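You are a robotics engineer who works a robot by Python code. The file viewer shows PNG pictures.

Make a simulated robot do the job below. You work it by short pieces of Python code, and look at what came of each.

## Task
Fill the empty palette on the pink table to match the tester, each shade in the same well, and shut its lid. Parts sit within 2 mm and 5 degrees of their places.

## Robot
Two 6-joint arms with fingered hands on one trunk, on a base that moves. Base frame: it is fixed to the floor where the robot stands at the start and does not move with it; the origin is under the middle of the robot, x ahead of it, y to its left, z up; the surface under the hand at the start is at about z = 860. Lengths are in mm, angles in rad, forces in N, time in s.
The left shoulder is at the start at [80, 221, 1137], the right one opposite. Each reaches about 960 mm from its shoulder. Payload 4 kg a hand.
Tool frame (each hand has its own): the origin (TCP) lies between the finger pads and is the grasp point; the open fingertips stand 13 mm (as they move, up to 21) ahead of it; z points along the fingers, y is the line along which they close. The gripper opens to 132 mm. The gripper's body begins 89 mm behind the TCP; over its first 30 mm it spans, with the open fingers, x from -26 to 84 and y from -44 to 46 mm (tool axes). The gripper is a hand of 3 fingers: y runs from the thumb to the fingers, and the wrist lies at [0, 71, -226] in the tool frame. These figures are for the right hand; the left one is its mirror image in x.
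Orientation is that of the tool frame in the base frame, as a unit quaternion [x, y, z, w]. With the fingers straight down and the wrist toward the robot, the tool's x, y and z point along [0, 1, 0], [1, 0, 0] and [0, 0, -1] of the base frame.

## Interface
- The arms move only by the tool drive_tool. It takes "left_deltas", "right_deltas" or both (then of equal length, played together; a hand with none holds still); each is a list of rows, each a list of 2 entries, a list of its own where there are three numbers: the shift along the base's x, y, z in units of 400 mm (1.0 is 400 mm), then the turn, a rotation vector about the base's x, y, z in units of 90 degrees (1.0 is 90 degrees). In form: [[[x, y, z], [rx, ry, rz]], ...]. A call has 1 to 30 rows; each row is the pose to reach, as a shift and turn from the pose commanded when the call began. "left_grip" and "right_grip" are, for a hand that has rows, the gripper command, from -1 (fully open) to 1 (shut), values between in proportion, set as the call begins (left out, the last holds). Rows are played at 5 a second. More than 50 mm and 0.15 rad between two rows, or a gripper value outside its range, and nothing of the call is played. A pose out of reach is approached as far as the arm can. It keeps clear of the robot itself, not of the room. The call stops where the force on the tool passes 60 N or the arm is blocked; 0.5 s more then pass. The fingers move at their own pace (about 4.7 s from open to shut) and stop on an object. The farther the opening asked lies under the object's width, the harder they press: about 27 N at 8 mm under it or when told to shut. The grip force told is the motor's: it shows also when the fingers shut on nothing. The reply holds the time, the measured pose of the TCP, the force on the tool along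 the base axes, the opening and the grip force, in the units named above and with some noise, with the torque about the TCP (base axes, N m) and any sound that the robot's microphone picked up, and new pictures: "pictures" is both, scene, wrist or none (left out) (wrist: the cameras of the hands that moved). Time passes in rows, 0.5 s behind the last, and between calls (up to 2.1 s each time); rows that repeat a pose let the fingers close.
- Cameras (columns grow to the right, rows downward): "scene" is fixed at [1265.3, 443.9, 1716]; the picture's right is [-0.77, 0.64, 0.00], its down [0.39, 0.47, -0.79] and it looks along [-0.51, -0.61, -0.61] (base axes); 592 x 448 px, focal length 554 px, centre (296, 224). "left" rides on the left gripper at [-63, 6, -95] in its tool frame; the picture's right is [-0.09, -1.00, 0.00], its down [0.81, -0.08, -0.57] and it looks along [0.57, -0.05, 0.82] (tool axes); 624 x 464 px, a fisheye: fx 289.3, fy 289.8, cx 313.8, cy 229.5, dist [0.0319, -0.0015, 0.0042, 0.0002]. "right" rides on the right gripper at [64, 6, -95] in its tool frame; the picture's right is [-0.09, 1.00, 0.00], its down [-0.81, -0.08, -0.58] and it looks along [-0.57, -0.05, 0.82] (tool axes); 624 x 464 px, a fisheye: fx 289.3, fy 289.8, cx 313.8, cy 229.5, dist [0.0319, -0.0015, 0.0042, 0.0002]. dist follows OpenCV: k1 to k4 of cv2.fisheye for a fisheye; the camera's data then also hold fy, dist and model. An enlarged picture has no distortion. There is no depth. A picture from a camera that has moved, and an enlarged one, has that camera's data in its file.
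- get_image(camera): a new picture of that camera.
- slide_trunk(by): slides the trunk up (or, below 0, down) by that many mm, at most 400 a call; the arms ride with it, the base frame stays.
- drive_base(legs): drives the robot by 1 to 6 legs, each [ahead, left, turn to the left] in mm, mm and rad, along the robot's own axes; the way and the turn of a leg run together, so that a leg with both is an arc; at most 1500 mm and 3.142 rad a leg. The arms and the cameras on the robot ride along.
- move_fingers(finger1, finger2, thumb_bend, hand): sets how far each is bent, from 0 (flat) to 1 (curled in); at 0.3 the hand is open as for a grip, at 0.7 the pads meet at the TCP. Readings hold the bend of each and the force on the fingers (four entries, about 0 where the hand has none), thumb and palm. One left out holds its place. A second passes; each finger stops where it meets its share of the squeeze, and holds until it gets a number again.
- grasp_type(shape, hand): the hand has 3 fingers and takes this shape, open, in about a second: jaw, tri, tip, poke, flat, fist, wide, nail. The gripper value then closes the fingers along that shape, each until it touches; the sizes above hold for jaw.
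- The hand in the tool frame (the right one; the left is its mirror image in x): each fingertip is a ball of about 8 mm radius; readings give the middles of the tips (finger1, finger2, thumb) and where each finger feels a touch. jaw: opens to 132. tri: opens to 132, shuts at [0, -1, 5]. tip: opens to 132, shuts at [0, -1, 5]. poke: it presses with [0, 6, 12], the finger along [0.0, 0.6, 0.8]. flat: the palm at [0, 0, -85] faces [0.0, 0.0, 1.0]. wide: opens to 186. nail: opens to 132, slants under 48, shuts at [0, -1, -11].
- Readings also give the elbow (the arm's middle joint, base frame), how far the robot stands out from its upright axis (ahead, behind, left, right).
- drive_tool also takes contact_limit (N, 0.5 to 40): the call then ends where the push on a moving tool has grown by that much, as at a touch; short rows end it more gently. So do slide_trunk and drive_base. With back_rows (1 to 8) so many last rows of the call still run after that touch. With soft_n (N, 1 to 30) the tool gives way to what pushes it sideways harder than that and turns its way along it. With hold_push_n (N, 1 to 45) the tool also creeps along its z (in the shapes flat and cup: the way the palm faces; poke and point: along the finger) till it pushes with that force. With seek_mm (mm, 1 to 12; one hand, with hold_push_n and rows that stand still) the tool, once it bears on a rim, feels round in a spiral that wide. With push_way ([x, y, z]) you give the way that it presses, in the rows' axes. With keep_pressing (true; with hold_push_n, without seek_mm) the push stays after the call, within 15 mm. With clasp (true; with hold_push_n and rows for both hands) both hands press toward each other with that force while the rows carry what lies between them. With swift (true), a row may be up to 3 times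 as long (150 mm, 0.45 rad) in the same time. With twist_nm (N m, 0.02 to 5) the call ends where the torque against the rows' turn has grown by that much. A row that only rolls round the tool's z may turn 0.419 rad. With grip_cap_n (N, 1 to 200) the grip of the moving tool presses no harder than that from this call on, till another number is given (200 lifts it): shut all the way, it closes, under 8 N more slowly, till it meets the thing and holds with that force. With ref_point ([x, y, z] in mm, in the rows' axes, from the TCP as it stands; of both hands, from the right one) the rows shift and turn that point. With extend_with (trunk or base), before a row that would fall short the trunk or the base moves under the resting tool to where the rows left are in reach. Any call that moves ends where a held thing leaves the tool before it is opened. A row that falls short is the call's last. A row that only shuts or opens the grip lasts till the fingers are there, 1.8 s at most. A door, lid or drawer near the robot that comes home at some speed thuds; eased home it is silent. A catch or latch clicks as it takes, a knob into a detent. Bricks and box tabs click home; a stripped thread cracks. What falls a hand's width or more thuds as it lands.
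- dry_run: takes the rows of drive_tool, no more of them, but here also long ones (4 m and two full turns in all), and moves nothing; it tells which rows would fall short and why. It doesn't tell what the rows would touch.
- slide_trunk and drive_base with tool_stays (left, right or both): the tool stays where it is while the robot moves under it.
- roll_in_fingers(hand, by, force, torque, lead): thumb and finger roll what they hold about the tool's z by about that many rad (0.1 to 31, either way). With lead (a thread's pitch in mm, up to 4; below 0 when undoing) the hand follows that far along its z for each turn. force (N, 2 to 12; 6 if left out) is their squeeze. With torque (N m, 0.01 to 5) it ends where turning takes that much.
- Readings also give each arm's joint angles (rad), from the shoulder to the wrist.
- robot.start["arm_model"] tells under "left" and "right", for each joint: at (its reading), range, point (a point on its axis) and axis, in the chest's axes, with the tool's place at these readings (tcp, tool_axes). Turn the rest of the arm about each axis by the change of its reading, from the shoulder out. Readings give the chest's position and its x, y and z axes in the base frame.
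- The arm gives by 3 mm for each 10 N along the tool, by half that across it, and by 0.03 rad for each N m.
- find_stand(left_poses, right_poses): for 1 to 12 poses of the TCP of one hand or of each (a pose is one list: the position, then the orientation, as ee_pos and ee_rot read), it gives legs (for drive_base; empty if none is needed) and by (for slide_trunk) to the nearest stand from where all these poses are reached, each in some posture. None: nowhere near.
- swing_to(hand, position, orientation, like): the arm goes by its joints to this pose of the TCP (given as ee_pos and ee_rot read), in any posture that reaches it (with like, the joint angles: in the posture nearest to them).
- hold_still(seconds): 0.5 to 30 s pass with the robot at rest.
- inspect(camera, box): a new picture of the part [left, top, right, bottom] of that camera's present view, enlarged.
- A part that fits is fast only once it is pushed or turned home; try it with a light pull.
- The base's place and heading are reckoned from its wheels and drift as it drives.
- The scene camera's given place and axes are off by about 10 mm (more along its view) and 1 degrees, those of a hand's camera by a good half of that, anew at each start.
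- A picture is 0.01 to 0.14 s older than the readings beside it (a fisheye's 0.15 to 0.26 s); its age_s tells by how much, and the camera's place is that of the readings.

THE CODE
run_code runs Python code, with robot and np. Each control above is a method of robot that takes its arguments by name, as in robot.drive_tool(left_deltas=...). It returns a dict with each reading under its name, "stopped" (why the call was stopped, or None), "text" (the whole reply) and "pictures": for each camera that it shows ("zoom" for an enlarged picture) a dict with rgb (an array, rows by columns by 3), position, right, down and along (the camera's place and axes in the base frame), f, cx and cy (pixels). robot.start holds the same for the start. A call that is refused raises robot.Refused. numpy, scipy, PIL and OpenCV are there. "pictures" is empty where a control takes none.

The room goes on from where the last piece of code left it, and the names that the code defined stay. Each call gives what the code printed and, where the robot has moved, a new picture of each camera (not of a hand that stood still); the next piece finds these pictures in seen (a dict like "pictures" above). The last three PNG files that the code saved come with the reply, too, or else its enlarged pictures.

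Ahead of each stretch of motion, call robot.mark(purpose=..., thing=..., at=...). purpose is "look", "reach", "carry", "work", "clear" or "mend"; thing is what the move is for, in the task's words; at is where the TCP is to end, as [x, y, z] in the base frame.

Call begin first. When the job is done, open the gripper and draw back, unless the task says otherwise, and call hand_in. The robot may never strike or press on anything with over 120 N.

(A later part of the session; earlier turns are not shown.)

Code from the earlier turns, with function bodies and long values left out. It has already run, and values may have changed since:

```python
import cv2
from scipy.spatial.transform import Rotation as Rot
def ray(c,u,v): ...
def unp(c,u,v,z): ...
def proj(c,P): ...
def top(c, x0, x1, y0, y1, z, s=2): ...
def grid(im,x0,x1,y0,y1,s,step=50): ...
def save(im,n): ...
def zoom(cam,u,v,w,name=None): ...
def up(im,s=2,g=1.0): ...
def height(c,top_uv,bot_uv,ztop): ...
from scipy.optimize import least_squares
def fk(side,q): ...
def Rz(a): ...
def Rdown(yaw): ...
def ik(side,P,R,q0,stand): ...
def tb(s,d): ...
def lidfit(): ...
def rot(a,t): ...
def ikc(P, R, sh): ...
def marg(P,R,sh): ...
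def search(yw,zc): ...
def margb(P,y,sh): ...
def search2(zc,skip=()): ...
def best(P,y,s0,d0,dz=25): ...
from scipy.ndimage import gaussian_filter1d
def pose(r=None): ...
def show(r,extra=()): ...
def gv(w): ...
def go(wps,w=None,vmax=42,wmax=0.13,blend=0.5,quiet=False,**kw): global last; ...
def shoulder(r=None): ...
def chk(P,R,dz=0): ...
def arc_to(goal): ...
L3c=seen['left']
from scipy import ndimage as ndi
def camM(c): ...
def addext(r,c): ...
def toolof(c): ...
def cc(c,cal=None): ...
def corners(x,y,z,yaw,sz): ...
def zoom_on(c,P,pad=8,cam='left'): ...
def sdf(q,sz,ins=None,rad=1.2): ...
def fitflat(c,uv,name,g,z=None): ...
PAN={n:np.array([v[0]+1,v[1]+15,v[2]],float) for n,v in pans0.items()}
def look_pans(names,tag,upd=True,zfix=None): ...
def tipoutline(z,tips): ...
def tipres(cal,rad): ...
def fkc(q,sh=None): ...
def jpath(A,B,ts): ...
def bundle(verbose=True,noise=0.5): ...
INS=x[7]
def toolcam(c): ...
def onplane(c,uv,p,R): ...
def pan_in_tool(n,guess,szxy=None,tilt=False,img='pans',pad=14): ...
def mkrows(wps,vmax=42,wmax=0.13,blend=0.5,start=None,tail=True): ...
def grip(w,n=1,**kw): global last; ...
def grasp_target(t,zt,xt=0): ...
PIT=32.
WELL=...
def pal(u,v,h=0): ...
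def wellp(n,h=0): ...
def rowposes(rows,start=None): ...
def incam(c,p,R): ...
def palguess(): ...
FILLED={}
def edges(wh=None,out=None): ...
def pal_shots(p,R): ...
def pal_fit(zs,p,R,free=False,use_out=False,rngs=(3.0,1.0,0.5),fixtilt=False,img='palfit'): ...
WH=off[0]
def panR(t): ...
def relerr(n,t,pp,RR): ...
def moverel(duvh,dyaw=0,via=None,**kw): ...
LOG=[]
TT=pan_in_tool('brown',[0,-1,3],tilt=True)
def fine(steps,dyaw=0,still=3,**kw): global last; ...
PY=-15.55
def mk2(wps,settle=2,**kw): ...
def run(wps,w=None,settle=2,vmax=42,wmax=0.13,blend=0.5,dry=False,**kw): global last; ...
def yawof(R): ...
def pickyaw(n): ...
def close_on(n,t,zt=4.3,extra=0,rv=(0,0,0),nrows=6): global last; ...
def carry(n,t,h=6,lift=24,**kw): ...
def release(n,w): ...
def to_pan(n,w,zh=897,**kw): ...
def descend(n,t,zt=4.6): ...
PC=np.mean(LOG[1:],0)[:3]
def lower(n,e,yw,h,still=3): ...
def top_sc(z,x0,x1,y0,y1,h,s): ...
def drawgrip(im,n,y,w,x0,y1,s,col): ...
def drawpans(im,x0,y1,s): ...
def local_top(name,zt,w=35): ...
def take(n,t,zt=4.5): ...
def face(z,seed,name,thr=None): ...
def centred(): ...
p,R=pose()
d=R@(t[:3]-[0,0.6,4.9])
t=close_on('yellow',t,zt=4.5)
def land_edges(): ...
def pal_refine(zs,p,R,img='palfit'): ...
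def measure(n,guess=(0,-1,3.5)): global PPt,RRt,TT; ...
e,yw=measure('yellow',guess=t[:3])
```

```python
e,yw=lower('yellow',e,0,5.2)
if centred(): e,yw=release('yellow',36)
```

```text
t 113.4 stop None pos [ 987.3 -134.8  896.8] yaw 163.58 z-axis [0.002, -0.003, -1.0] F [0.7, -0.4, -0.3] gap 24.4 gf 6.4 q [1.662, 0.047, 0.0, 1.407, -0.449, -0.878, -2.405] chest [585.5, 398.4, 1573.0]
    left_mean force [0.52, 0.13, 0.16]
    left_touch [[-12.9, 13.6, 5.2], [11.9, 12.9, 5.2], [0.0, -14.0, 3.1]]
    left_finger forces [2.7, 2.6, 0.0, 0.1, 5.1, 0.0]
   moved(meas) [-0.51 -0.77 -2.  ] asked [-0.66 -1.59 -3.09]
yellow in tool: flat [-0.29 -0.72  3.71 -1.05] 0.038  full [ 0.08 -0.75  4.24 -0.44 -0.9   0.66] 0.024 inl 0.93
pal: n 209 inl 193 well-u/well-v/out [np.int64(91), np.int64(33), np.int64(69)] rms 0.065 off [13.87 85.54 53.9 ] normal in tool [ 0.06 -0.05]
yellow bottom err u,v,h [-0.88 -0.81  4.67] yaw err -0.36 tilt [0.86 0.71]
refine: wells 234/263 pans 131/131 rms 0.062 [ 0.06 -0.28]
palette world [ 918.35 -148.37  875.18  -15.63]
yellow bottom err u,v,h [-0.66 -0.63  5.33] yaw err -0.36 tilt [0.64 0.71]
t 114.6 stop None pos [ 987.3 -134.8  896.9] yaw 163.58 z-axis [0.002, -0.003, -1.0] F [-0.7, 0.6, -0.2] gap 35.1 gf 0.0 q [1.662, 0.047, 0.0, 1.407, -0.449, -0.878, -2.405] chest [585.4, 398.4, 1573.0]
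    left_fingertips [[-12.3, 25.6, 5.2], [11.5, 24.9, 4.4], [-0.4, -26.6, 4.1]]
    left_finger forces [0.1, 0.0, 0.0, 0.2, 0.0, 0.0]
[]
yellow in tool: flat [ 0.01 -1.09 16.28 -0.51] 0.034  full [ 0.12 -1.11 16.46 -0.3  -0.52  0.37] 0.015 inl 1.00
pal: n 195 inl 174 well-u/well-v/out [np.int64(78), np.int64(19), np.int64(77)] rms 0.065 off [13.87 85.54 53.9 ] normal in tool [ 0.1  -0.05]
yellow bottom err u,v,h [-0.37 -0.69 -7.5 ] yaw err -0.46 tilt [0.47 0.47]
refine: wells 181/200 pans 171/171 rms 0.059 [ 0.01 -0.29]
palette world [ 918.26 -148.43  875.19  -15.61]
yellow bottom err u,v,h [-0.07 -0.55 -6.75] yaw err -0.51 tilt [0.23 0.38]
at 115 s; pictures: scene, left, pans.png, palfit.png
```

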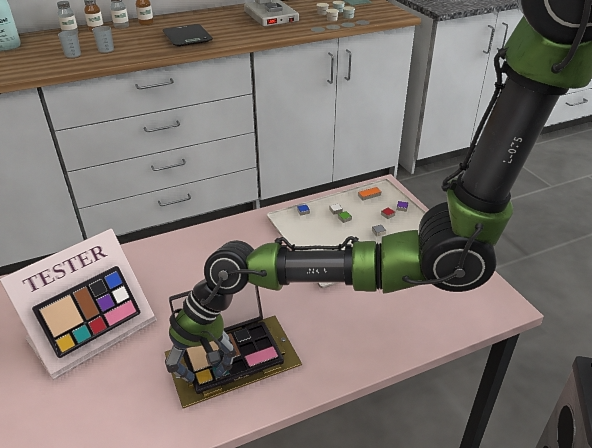

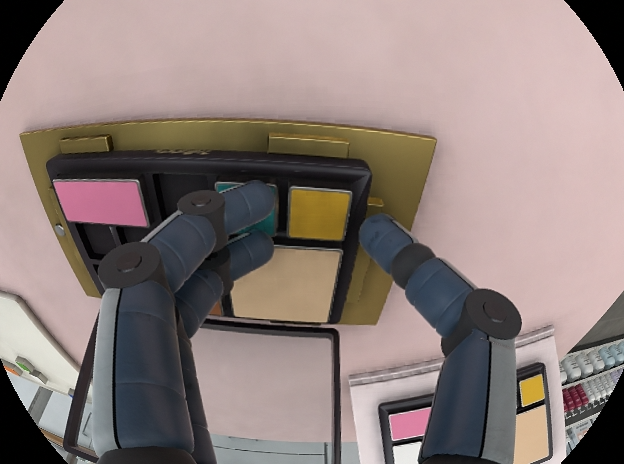

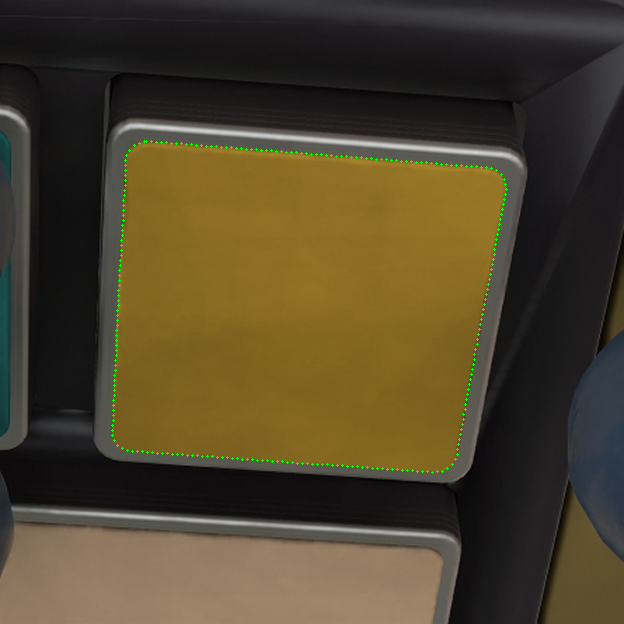

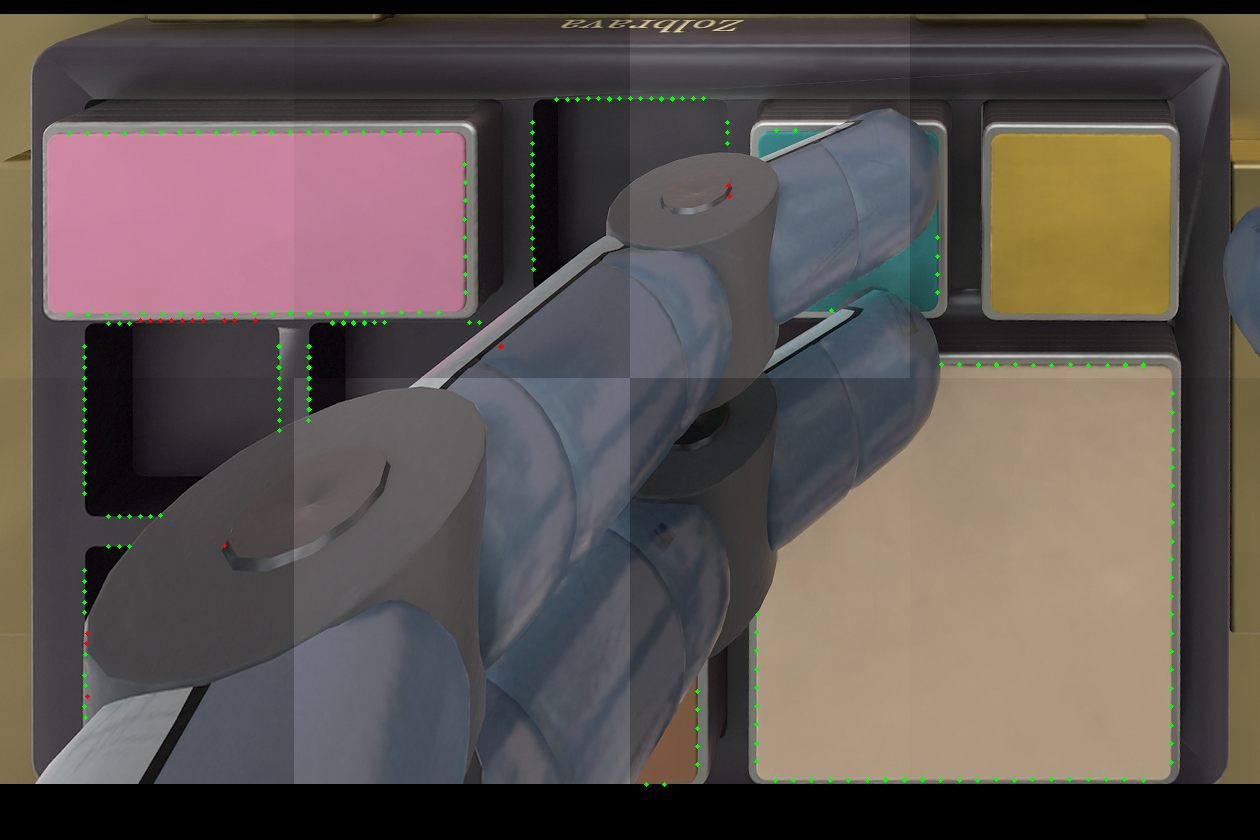

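```python
to_pan('red',None)
t=pan_in_tool('red',[0,0,22])
c=look_pans(['purple'],'v5',upd=False)
t=take('red',t)
```

```text
22 rows; min margin 0.42 | every row is in reach
t 119.5 stop None pos [ 351.8 -265.6  895.6] yaw 89.43 z-axis [-0.002, -0.006, -1.0] F [1.2, 0.0, -0.1] gap 35.1 gf 0.0 q [0.239, 0.302, 0.0, 1.073, -0.557, -0.867, -2.21] chest [582.8, 397.6, 1573.7]
   target [ 352.96 -266.43  897.  ]
red in tool: flat [-0.16  0.41 20.    0.53] 0.035  full [-0.04  0.38 20.22  0.71 -0.53  0.44] 0.012 inl 1.00
purple fixedz [ 299.38 -264.28   33.78] 0.09 freez [ 301.03 -264.18   33.82  876.27] 0.015 inl 1.00
6 rows; min margin 0.358 | every row is in reach
t 120.8 stop None pos [ 351.8 -265.9  881.1] yaw 88.74 z-axis [-0.004, -0.002, -1.0] F [0.8, -0.4, -0.3] gap 35.1 gf 0.0 q [0.241, 0.316, 0.0, 1.007, -0.571, -0.817, -2.192] chest [582.9, 397.7, 1573.7]
   target [ 351.98 -264.5   880.7 ]
red in tool: flat [-0.22  0.22  5.82 -0.31] 0.046  full [ 0.    0.19  6.15 -0.14 -0.37  0.56] 0.012 inl 1.00
shift [ 0.24  1.11 -1.32]
t 122.1 stop None pos [ 353.  -265.9  880.6] yaw 88.74 z-axis [-0.004, -0.002, -1.0] F [0.3, 0.3, 0.5] gap 24.6 gf 6.3 q [0.239, 0.314, 0.0, 1.005, -0.572, -0.815, -2.19] chest [582.8, 397.6, 1573.7]
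    left_mean force [0.1, -0.06, 0.1]
    left_touch [[-11.0, 13.5, 4.8], [12.2, 14.9, 4.9], [-0.2, -12.7, 3.4]]
    left_fingertips [[-12.0, 20.3, 4.8], [11.2, 21.5, 4.9], [-0.3, -19.7, 3.8]]
    left_finger forces [3.0, 2.6, 0.0, 0.0, 5.4, 0.0]
red in tool: flat [0.01 0.37 4.08 1.04] 0.049  full [0.7  0.37 5.08 0.5  0.81 1.11] 0.019 inl 0.93
at 122 s; pictures: scene, left, pans.png
```

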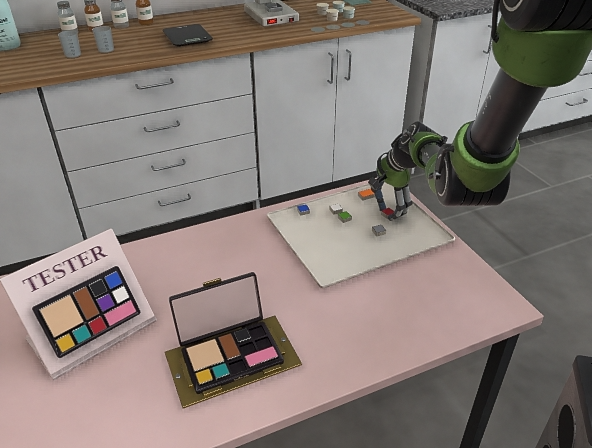

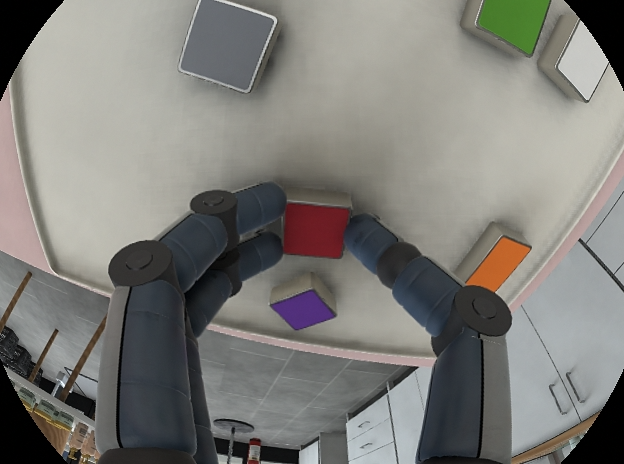

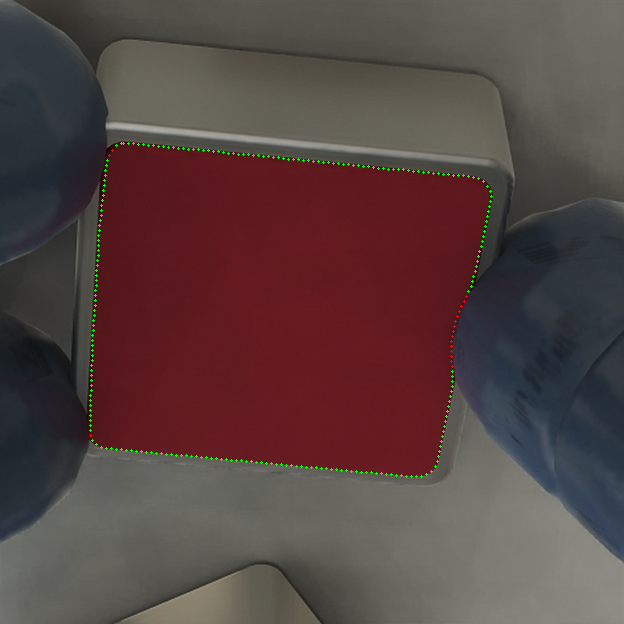

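```python
PAN['purple']=np.array([301.5,-263.5,33.9])
carry('red',t,h=7.5)
e,yw=measure('red',guess=t[:3])
def hrel(): return 5.55+0.4-(TT[2]-3.5)
assert np.abs(e[:2]).max()<4 and 4<e[2]<11
e,yw=lower('red',e,yw if abs(yw)>0.8 else 0,hrel())
if centred(): e,yw=release('red',36)
```

```text
22 rows; min margin 0.39 | every row is in reach
t 126.7 stop None pos [ 926.7 -114.9  901. ] yaw 164.79 z-axis [0.004, 0.001, -1.0] F [0.3, 0.0, -0.4] gap 24.3 gf 6.7 q [1.562, -0.098, 0.0, 1.574, -0.511, -0.955, -2.286] chest [585.2, 397.4, 1573.2]
   target [ 926.71 -116.89  899.58]
red in tool: flat [0.44 0.39 4.89 1.16] 0.042  full [0.55 0.39 5.05 0.56 1.26 0.2 ] 0.024 inl 0.90
pal: n 77 inl 63 well-u/well-v/out [np.int64(7), np.int64(9), np.int64(47)] rms 0.031 off [13.87 85.54 53.9 ] normal in tool [-0.09 -0.47]
red bottom err u,v,h [-0.77  1.61  8.84] yaw err -0.03 tilt [-1.73  0.1 ]
refine: wells 43/71 pans 228/228 rms 0.065 [-0.19 -0.32]
palette world [ 918.14 -147.7   875.28  -15.55]
red bottom err u,v,h [-0.61  1.33  8.52] yaw err -0.21 tilt [-1.58  0.  ]
t 127.8 stop None pos [ 927.8 -118.5  894.7] yaw 164.79 z-axis [0.004, 0.001, -1.0] F [0.1, 0.2, -0.4] gap 23.9 gf 5.8 q [1.562, -0.091, 0.0, 1.552, -0.517, -0.942, -2.278] chest [585.1, 397.5, 1573.2]
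    left_mean force [0.27, -0.18, -0.4]
    left_touch [[-11.1, 12.3, 5.0], [11.3, 14.4, 5.5], [0.2, -11.9, 4.1]]
    left_finger forces [2.7, 2.5, 0.0, 0.0, 5.2, 0.0]
   moved(meas) [ 2.02 -3.17 -6.3 ] asked [ 0.41 -1.58 -4.12]
red in tool: flat [ 0.25 -0.29  4.67 -0.09] 0.035  full [ 0.47 -0.31  4.99  0.53 -0.98  0.42] 0.023 inl 0.91
pal: n 71 inl 65 well-u/well-v/out [np.int64(8), np.int64(11), np.int64(46)] rms 0.039 off [13.87 85.54 53.9 ] normal in tool [-0.11 -0.48]
red bottom err u,v,h [0.66 0.28 4.03] yaw err -0.08 tilt [0.5  0.31]
refine: wells 46/61 pans 221/225 rms 0.072 [-0.27 -0.4 ]
palette world [ 918.53 -149.66  873.94  -15.58]
red bottom err u,v,h [ 0.73 -0.03  3.66] yaw err -0.15 tilt [0.58 0.15]
at 128 s; pictures: scene, left, pans.png, palfit.png
```

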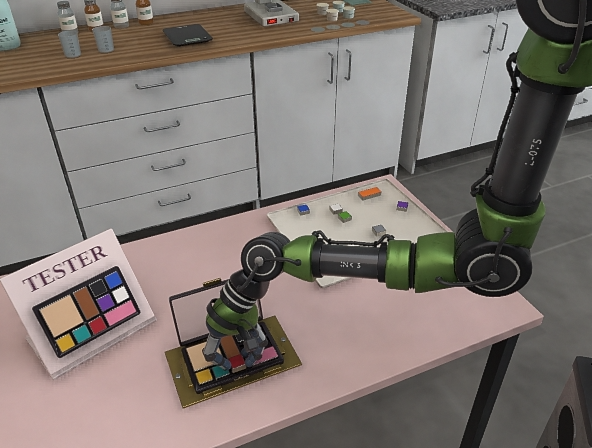

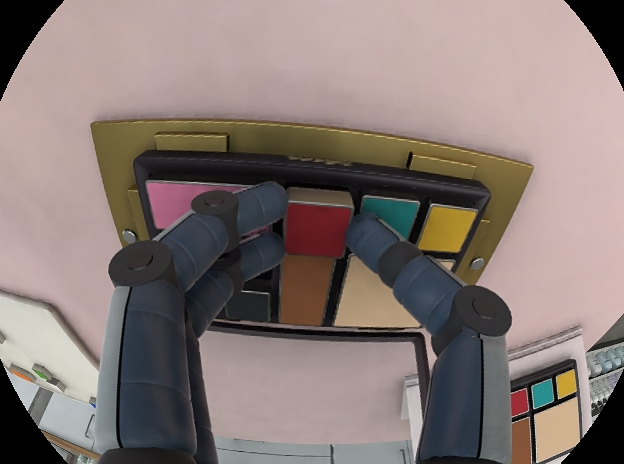

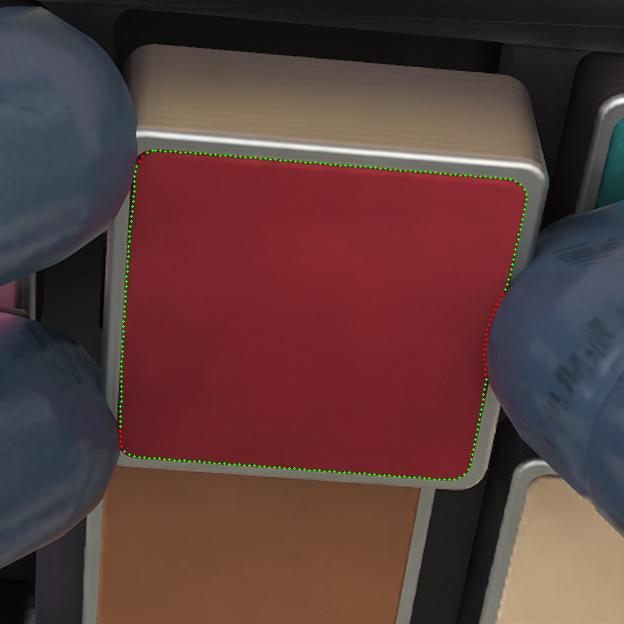

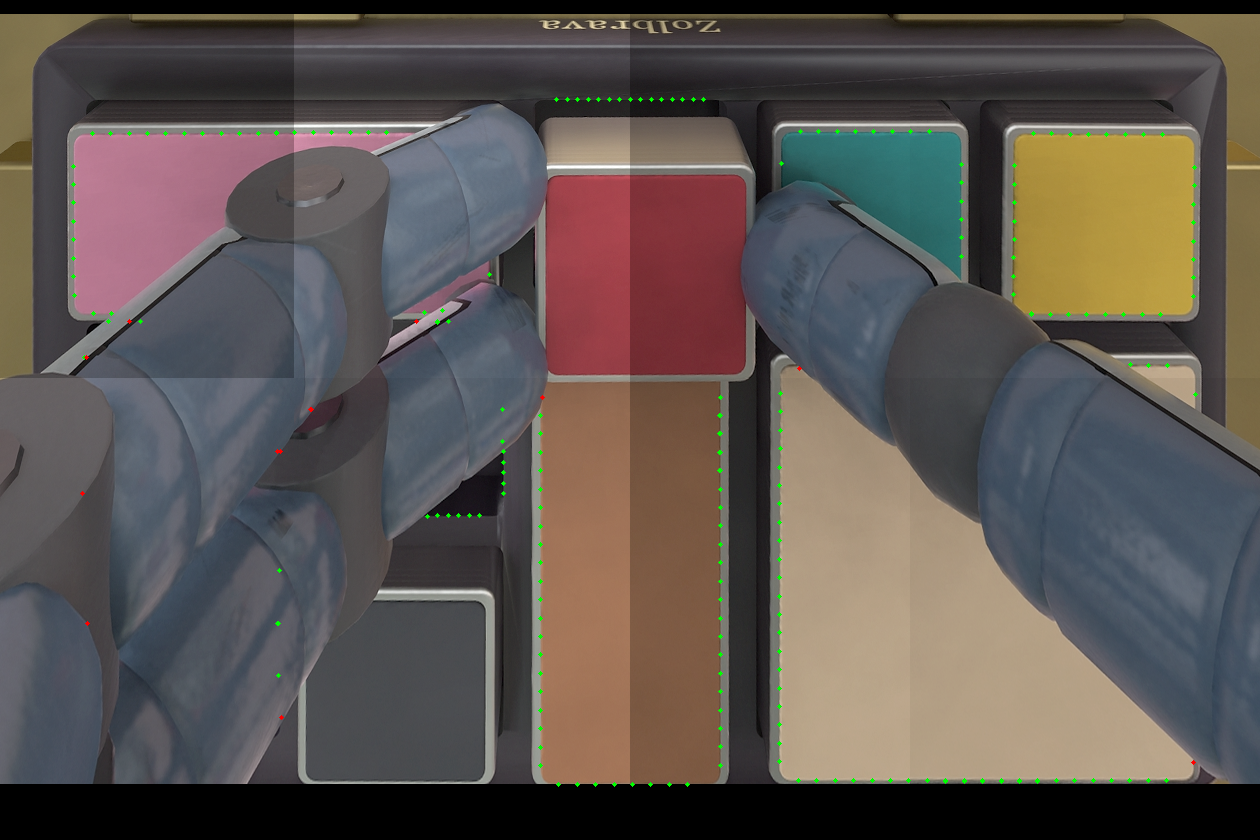

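```python
e,yw=lower('red',e,0,4.0,still=2)
if centred(): e,yw=release('red',36)
```

```text
t 128.5 stop None pos [ 926.9 -118.2  896.7] yaw 164.79 z-axis [0.004, 0.001, -1.0] F [0.0, 0.1, -0.7] gap 23.9 gf 5.9 q [1.559, -0.089, 0.0, 1.553, -0.518, -0.946, -2.274] chest [585.1, 397.4, 1573.2]
    left_mean force [0.11, -0.25, -0.31]
    left_touch [[-11.3, 13.2, 4.7], [12.5, 14.2, 4.5], [0.4, -12.5, 4.3]]
    left_finger forces [2.7, 2.5, 0.0, 0.0, 5.2, 0.0]
   moved(meas) [-0.95  0.05  2.  ] asked [-0.93 -0.22  0.34]
red in tool: flat [ 0.18 -0.31  4.52 -0.09] 0.035  full [ 0.39 -0.33  4.83  0.57 -1.05  0.43] 0.020 inl 0.91
pal: n 76 inl 67 well-u/well-v/out [np.int64(8), np.int64(12), np.int64(47)] rms 0.036 off [13.87 85.54 53.9 ] normal in tool [-0.12 -0.5 ]
red bottom err u,v,h [ 0.3  -0.17  4.41] yaw err -0.14 tilt [0.56 0.31]
refine: wells 45/68 pans 226/226 rms 0.071 [-0.24 -0.32]
palette world [ 918.09 -148.96  875.65  -15.54]
red bottom err u,v,h [ 0.41 -0.46  4.09] yaw err -0.23 tilt [0.73 0.18]
at 129 s; pictures: scene, pans.png, palfit.png
```

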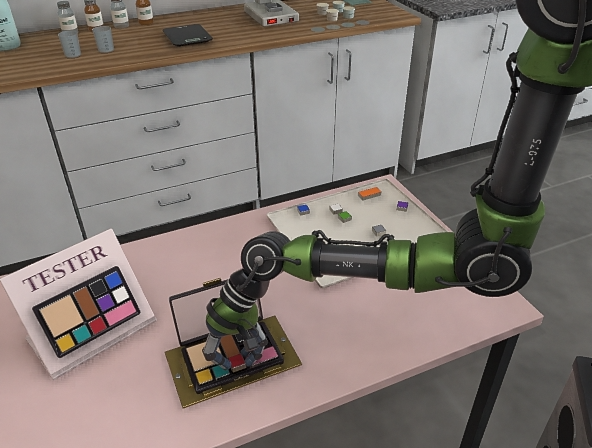

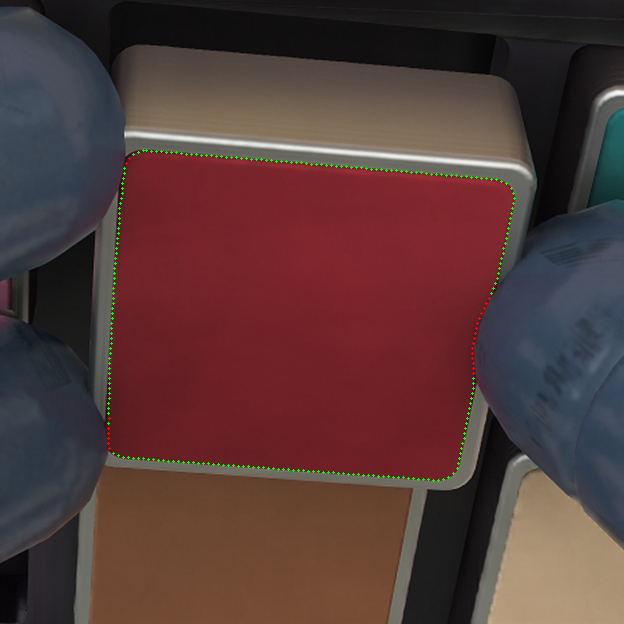

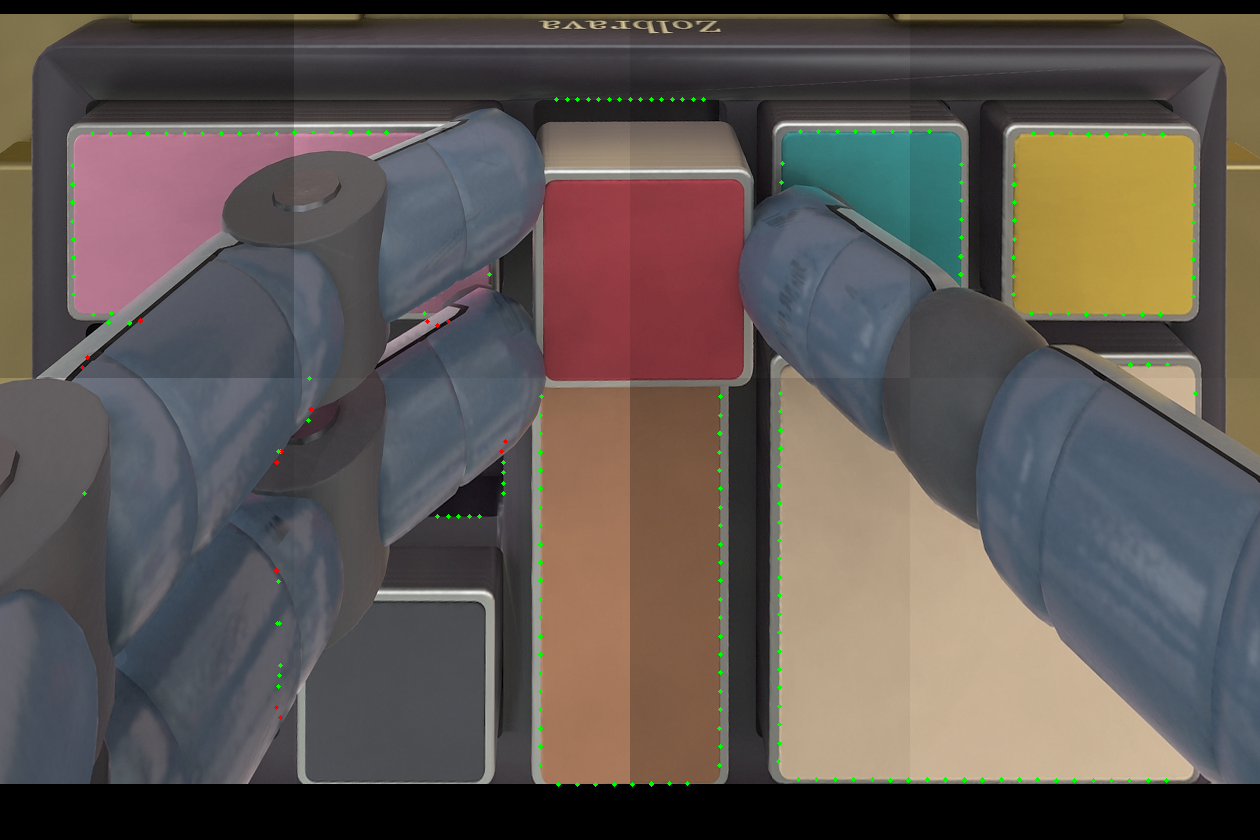

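```python
e,yw=lower('red',e,0,4.1,still=2)
if centred(): e,yw=release('red',36)
```

```text
t 129.2 stop None pos [ 926.1 -117.3  896.2] yaw 164.79 z-axis [0.004, 0.001, -1.0] F [1.2, -0.1, 0.6] gap 23.9 gf 6.0 q [1.559, -0.091, 0.0, 1.553, -0.518, -0.944, -2.272] chest [585.1, 397.4, 1573.2]
    left_mean force [-0.37, -0.1, -0.57]
    left_touch [[-11.1, 12.6, 5.4], [11.9, 13.9, 4.6], [0.2, -13.6, 3.4]]
    left_finger forces [2.7, 2.5, 0.0, 0.0, 5.2, 0.2]
   moved(meas) [-1.01  0.65 -0.5 ] asked [-0.61  0.21  0.01]
red in tool: flat [ 0.18 -0.31  4.52 -0.09] 0.036  full [ 0.41 -0.33  4.86  0.56 -1.02  0.45] 0.022 inl 0.91
pal: n 75 inl 67 well-u/well-v/out [np.int64(9), np.int64(11), np.int64(47)] rms 0.039 off [13.87 85.54 53.9 ] normal in tool [-0.11 -0.5 ]
red bottom err u,v,h [-0.27 -0.34  4.15] yaw err -0.07 tilt [0.52 0.34]
refine: wells 51/71 pans 229/229 rms 0.072 [-0.2  -0.41]
palette world [ 917.88 -148.04  875.41  -15.59]
red bottom err u,v,h [-0.17 -0.67  3.78] yaw err -0.17 tilt [0.6  0.25]
t 130.4 stop None pos [ 926.  -117.2  896.1] yaw 164.79 z-axis [0.004, 0.001, -1.0] F [-0.3, -0.6, 0.0] gap 36.3 gf 0.0 q [1.559, -0.091, 0.0, 1.553, -0.518, -0.944, -2.272] chest [585.1, 397.4, 1573.2]
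    left_fingertips [[-12.0, 25.9, 4.6], [11.7, 26.0, 5.6], [0.8, -28.2, 4.7]]
    left_finger forces [0.0, 0.0, 0.1, 0.0, 0.0, 0.0]
[]
red in tool: flat [-0.35 -0.25 15.09  0.26] 0.053  full [-0.13 -0.28 15.46  0.54 -0.63  0.67] 0.014 inl 1.00
pal: n 90 inl 82 well-u/well-v/out [np.int64(27), np.int64(14), np.int64(41)] rms 0.035 off [13.87 85.54 53.9 ] normal in tool [-0.1  -0.46]
red bottom err u,v,h [-0.29  0.23 -6.5 ] yaw err -0.07 tilt [0.17 0.57]
refine: wells 63/74 pans 235/244 rms 0.068 [-0.19 -0.3 ]
palette world [ 917.94 -148.09  875.27  -15.55]
red bottom err u,v,h [-0.25 -0.03 -6.78] yaw err -0.19 tilt [0.34 0.49]
at 130 s; pictures: scene, left, pans.png, palfit.png
```

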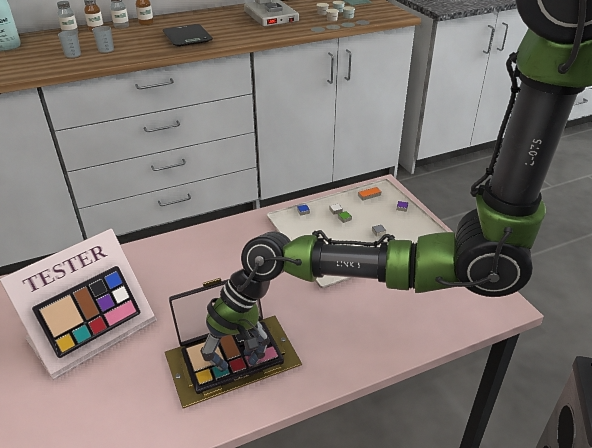

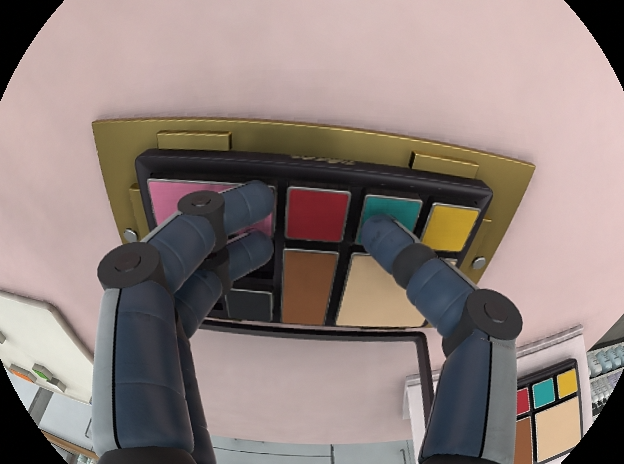

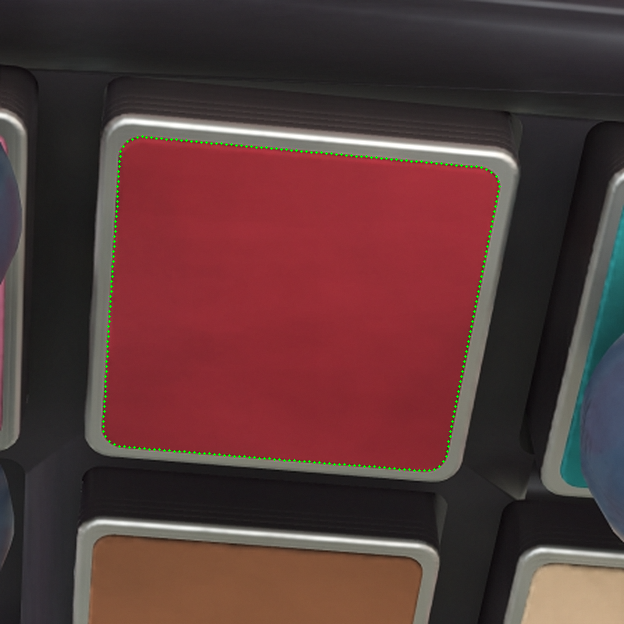

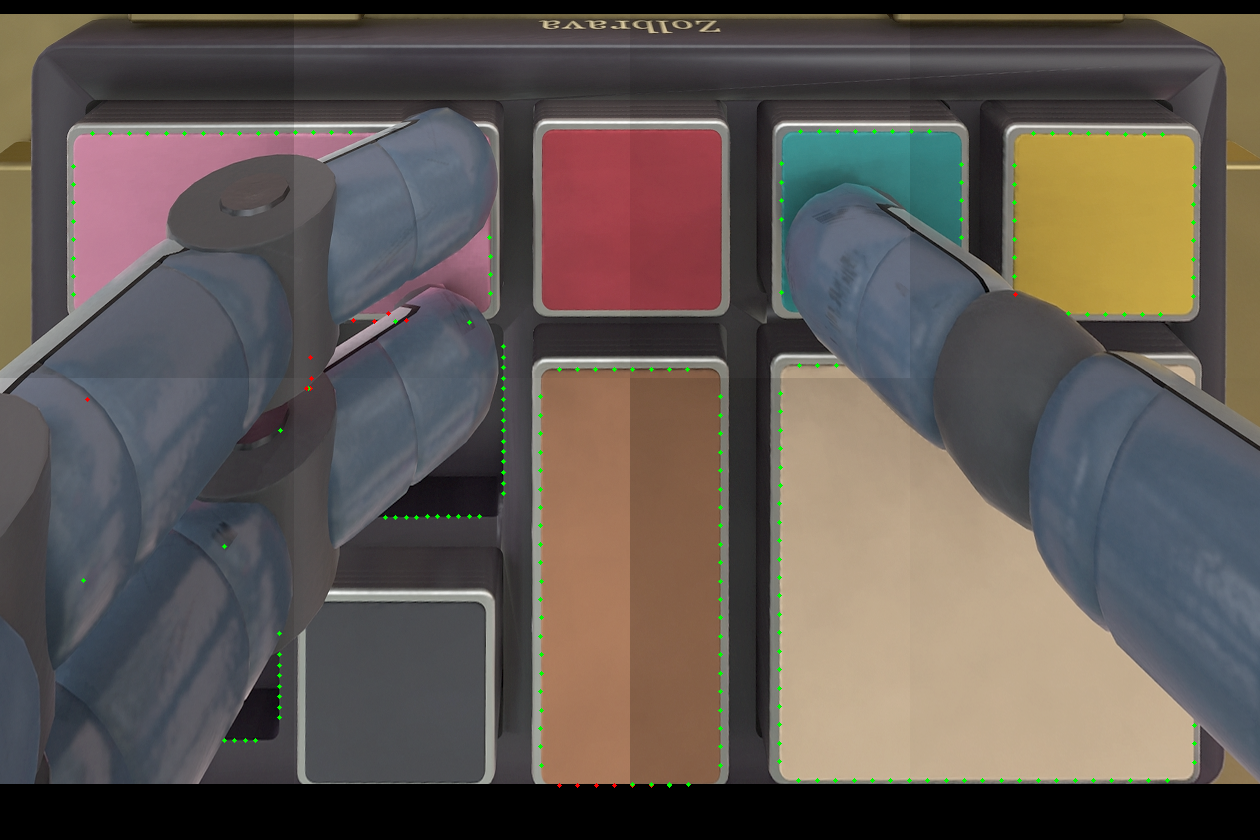

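```python
for dz in(-110,-130,-150):
    print(dz,[(n,[chk([*PAN[n][:2],z],Rdown(pickyaw(n)),dz)[1:] for z in(878,905)]) for n in('white','blue','purple')])
DZ=135
p,R=pose(); g=PAN['white']; y=pickyaw('white'); Rg=Rz(y-yawof(R))@R
robot.mark(purpose='reach',thing='white pan',at=[round(g[0]),round(g[1]),879])
run([(np.r_[p[:2],PC[2]+36],R),(pal(-125,30,62),R),(np.array([g[0],g[1],898+DZ]),Rg)],vmax=[18,42,44],settle=0)
assert abs(pose()[0][2]-898-DZ)<5
last=robot.slide_trunk(by=-DZ); show(last)
t=pan_in_tool('white',[0,0,22])
```

```text
-110 [('white', [(693, 0.189), (679, 0.28)]), ('blue', [(706, 0.104), (692, 0.193)]), ('purple', [(656, 0.434), (642, 0.502)])]
-130 [('white', [(683, 0.257), (670, 0.3)]), ('blue', [(696, 0.17), (683, 0.256)]), ('purple', [(645, 0.506), (631, 0.457)])]
-150 [('white', [(673, 0.317), (660, 0.253)]), ('blue', [(686, 0.234), (674, 0.315)]), ('purple', [(635, 0.473), (622, 0.413)])]
16 rows; min margin 0.264 | every row is in reach
t 134.2 stop None pos [ 441.  -367.2 1030.5] yaw 162.43 z-axis [-0.002, -0.001, -1.0] F [-0.9, 0.5, -0.3] gap 36.0 gf 0.1 q [0.429, 0.613, 0.0, 0.981, -0.689, -1.705, -1.44] chest [584.2, 396.7, 1573.4]
   target [ 442.3 -366.4 1033. ]
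t 136.3 stop None pos [ 440.7 -367.3  895.8] yaw 162.43 z-axis [-0.002, -0.004, -1.0] F [0.2, -0.4, 0.1] gap 36.0 gf 0.1 q [0.429, 0.611, 0.0, 0.988, -0.688, -1.707, -1.442] chest [583.6, 397.7, 1438.7]
white in tool: flat [-1.95  1.11 22.82  0.01] 0.058  full [-1.61  1.07 23.45  0.44 -0.64  0.9 ] 0.026 inl 0.89
at 136 s; pictures: scene, right, left, pans.png
```

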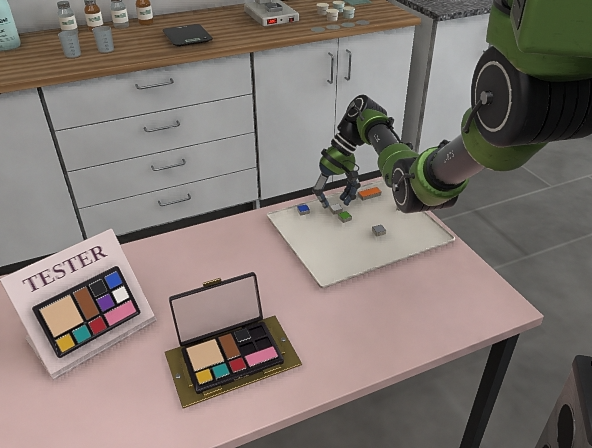

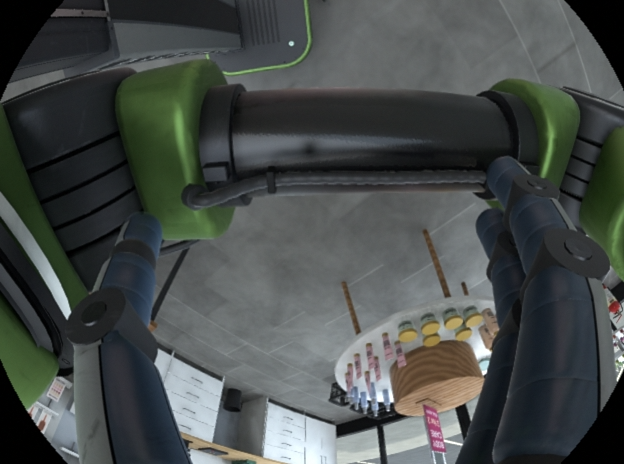

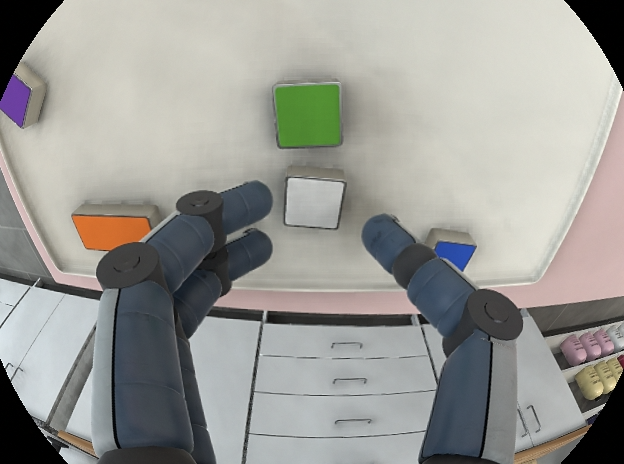

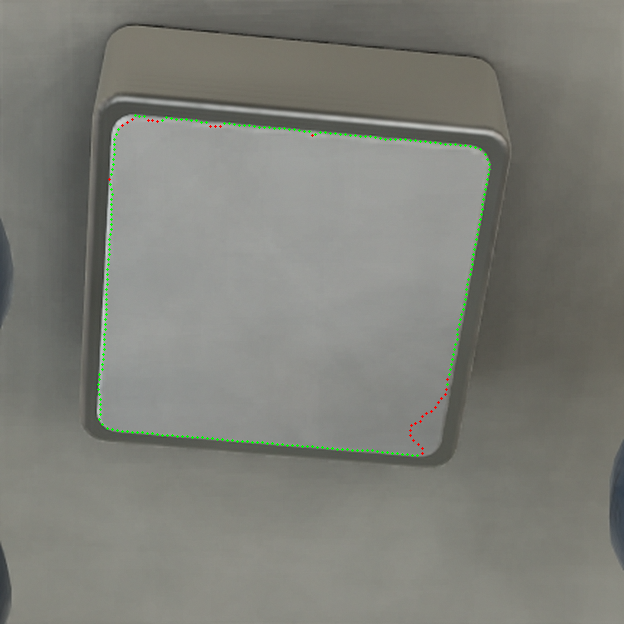

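```python
_pit=pan_in_tool
def pan_in_tool(n,guess,szxy=None,tilt=False,img='pans',pad=14):
    if n!='white': return _pit(n,guess,szxy,tilt,img,pad)
    x=_pit(n,guess,szxy,False,None,pad); x=np.r_[x,0,0]
    z=zoom_on(toolcam(L3c),corners(*x[:3],0,(26,26)),8); zc_=toolcam(z); G=z['rgb'].astype(float).mean(2); h=13-INS
    def f(x): return sdf(onplane(zc_,uv,x[:3],panR(x)),(26,26),INS)
    for rg in(0.55,0.35):
        uv=[]; s=np.arange(-rg-.2,rg+.21,0.02)
        for ax in(0,1):
            for sg in(-1,1):
                for tt in np.arange(-10.4,10.5,0.4):
                    Q=np.zeros((len(s),3)); Q[:,ax]=sg*(h+s); Q[:,1-ax]=tt; w=proj(zc_,x[:3]+Q@panR(x).T)
                    g=-gaussian_filter1d(ndi.map_coordinates(G,[w[:,1]-.5,w[:,0]-.5],order=1),3,order=1); j=10+g[10:-10].argmax()
                    if g[j]>0.6 and 10<j<len(s)-11: uv.append(w[j])
        uv=np.array(uv); s2=least_squares(f,x,loss='cauchy',f_scale=0.15); s2=least_squares(f,s2.x,loss='cauchy',f_scale=0.05); x=s2.x
    s1=least_squares(f,x[:4],loss='cauchy',f_scale=0.1); inl=abs(s2.fun)<0.15
    print('  white by edges: flat',s1.x,'full',x,'%.3f n %d'%(np.median(abs(s2.fun)),inl.sum()))
    im=z['rgb'].copy()
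    for p,i in zip(uv,inl): cv2.circle(im,(int(p[0]),int(p[1])),1,(0,255,0) if i else (255,0,0),-1)
    if img: save(im,img)
    return x if tilt else s1.x
t=pan_in_tool('white',[0,0,22])
t=take('white',t)
```

```text
white in tool: flat [-1.96  1.11 22.8   0.01] 0.057  full [-1.62  1.07 23.44  0.48 -0.74  0.89] 0.025 inl 0.89
  white by edges: flat [-1.9   1.2  22.9   0.17] full [-1.85  1.19 23.    0.22 -0.16  0.2 ] 0.010 n 212
7 rows; min margin 0.28 | every row is in reach
t 138.3 stop None pos [ 440.3 -365.7  878.5] yaw 162.43 z-axis [-0.002, -0.004, -1.0] F [0.2, -1.1, 0.7] gap 37.8 gf 0.1 q [0.426, 0.616, 0.0, 0.927, -0.684, -1.667, -1.403] chest [583.8, 398.0, 1438.7]
   target [ 439.46 -364.91  878.  ]
white in tool: flat [ 0.04 -0.95  2.57  0.66] 0.048  full [-0.01 -0.96  2.55  0.64 -0.41  0.31] 0.038 inl 0.75
  white by edges: flat [ 0.02 -0.95  2.59  0.12] full [ 0.19 -0.98  2.85  0.26 -0.23  0.5 ] 0.012 n 212
shift [ 0.05 -0.03  1.91]
t 139.8 stop None pos [ 439.6 -365.6  879.8] yaw 162.43 z-axis [-0.002, -0.004, -1.0] F [-0.7, 0.9, -0.2] gap 23.5 gf 6.3 q [0.426, 0.616, 0.0, 0.93, -0.684, -1.669, -1.405] chest [583.8, 398.1, 1438.7]
    left_mean force [-0.3, 0.03, 0.13]
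    left_touch [[-11.1, 14.2, 5.1], [11.9, 14.3, 5.7], [0.0, -12.8, 3.6]]
    left_fingertips [[-12.2, 19.8, 5.9], [11.4, 21.5, 5.3], [0.3, -20.6, 4.1]]
    left_finger forces [2.9, 2.6, 0.0, 0.0, 5.7, 0.1]
white in tool: flat [1.32 0.69 5.04 2.15] 0.162  full [ 0.95  0.46  4.51  0.16  2.7  -0.61] 0.121 inl 0.55
  white by edges: flat [0.13 0.56 3.72 1.07] full [ 0.16  0.58  3.78  0.56  1.58 -0.05] 0.027 n 191
at 140 s; pictures: scene, left, pans.png
```

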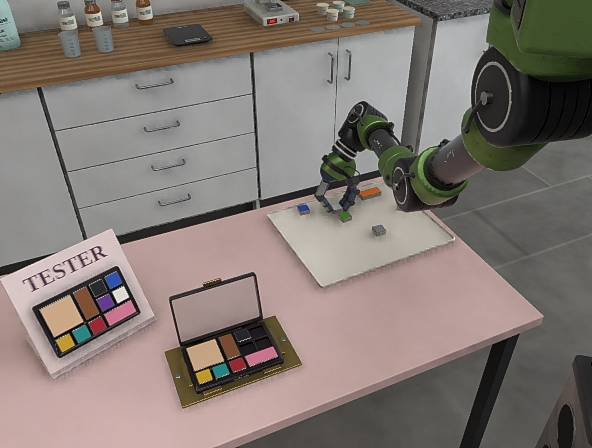

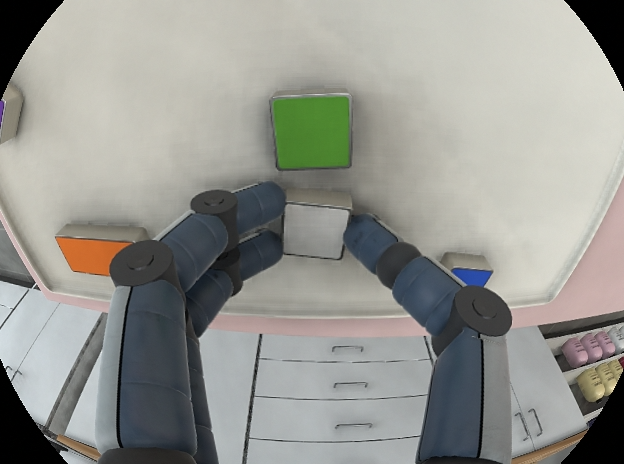

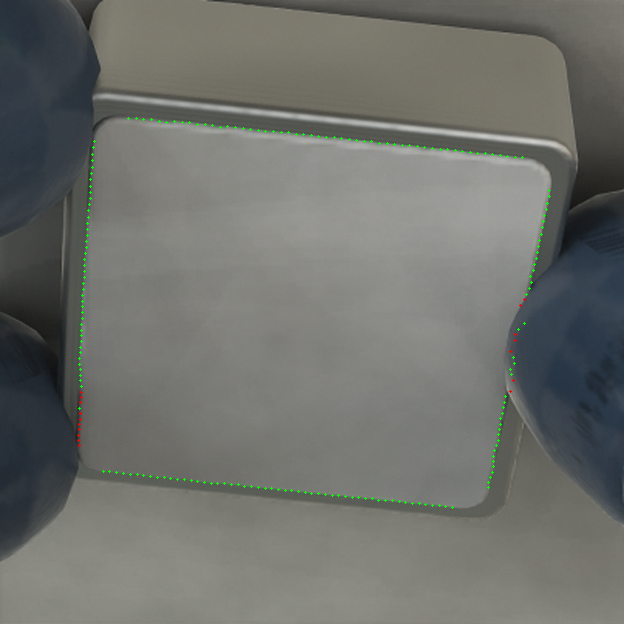

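```python
carry('white',t,h=5)
e,yw=measure('white',guess=t[:3])
```

```text
20 rows; min margin 0.198 | every row is in reach
t 143.9 stop None pos [ 857.7 -129.7  896.5] yaw 164.73 z-axis [0.003, -0.0, -1.0] F [-0.4, 0.2, -0.1] gap 23.5 gf 6.4 q [1.36, -0.164, 0.0, 2.021, -0.522, -1.384, -2.302] chest [585.5, 398.4, 1438.7]
   target [ 856.53 -131.14  895.77]
white in tool: flat [ 1.7  -0.57  5.69  0.94] 0.084  full [ 0.37 -0.18  3.79  1.14 -0.3  -1.66] 0.050 inl 0.73
  white by edges: flat [ 0.33 -0.26  4.04  0.29] full [ 0.03 -0.23  3.62  0.38 -0.08 -0.46] 0.012 n 195
pal: n 92 inl 56 well-u/well-v/out [np.int64(12), np.int64(37), np.int64(7)] rms 0.047 off [13.87 85.54 53.9 ] normal in tool [-0.2  -0.03]
white bottom err u,v,h [1.53 1.13 6.29] yaw err -0.40 tilt [ 0.05 -0.66]
refine: wells 81/95 pans 376/381 rms 0.066 [-0.01 -0.19]
palette world [ 918.43 -147.2   874.93  -15.44]
white bottom err u,v,h [1.06 0.78 5.72] yaw err -0.21 tilt [-0.11 -0.47]
at 144 s; pictures: scene, left, pans.png, palfit.png
```

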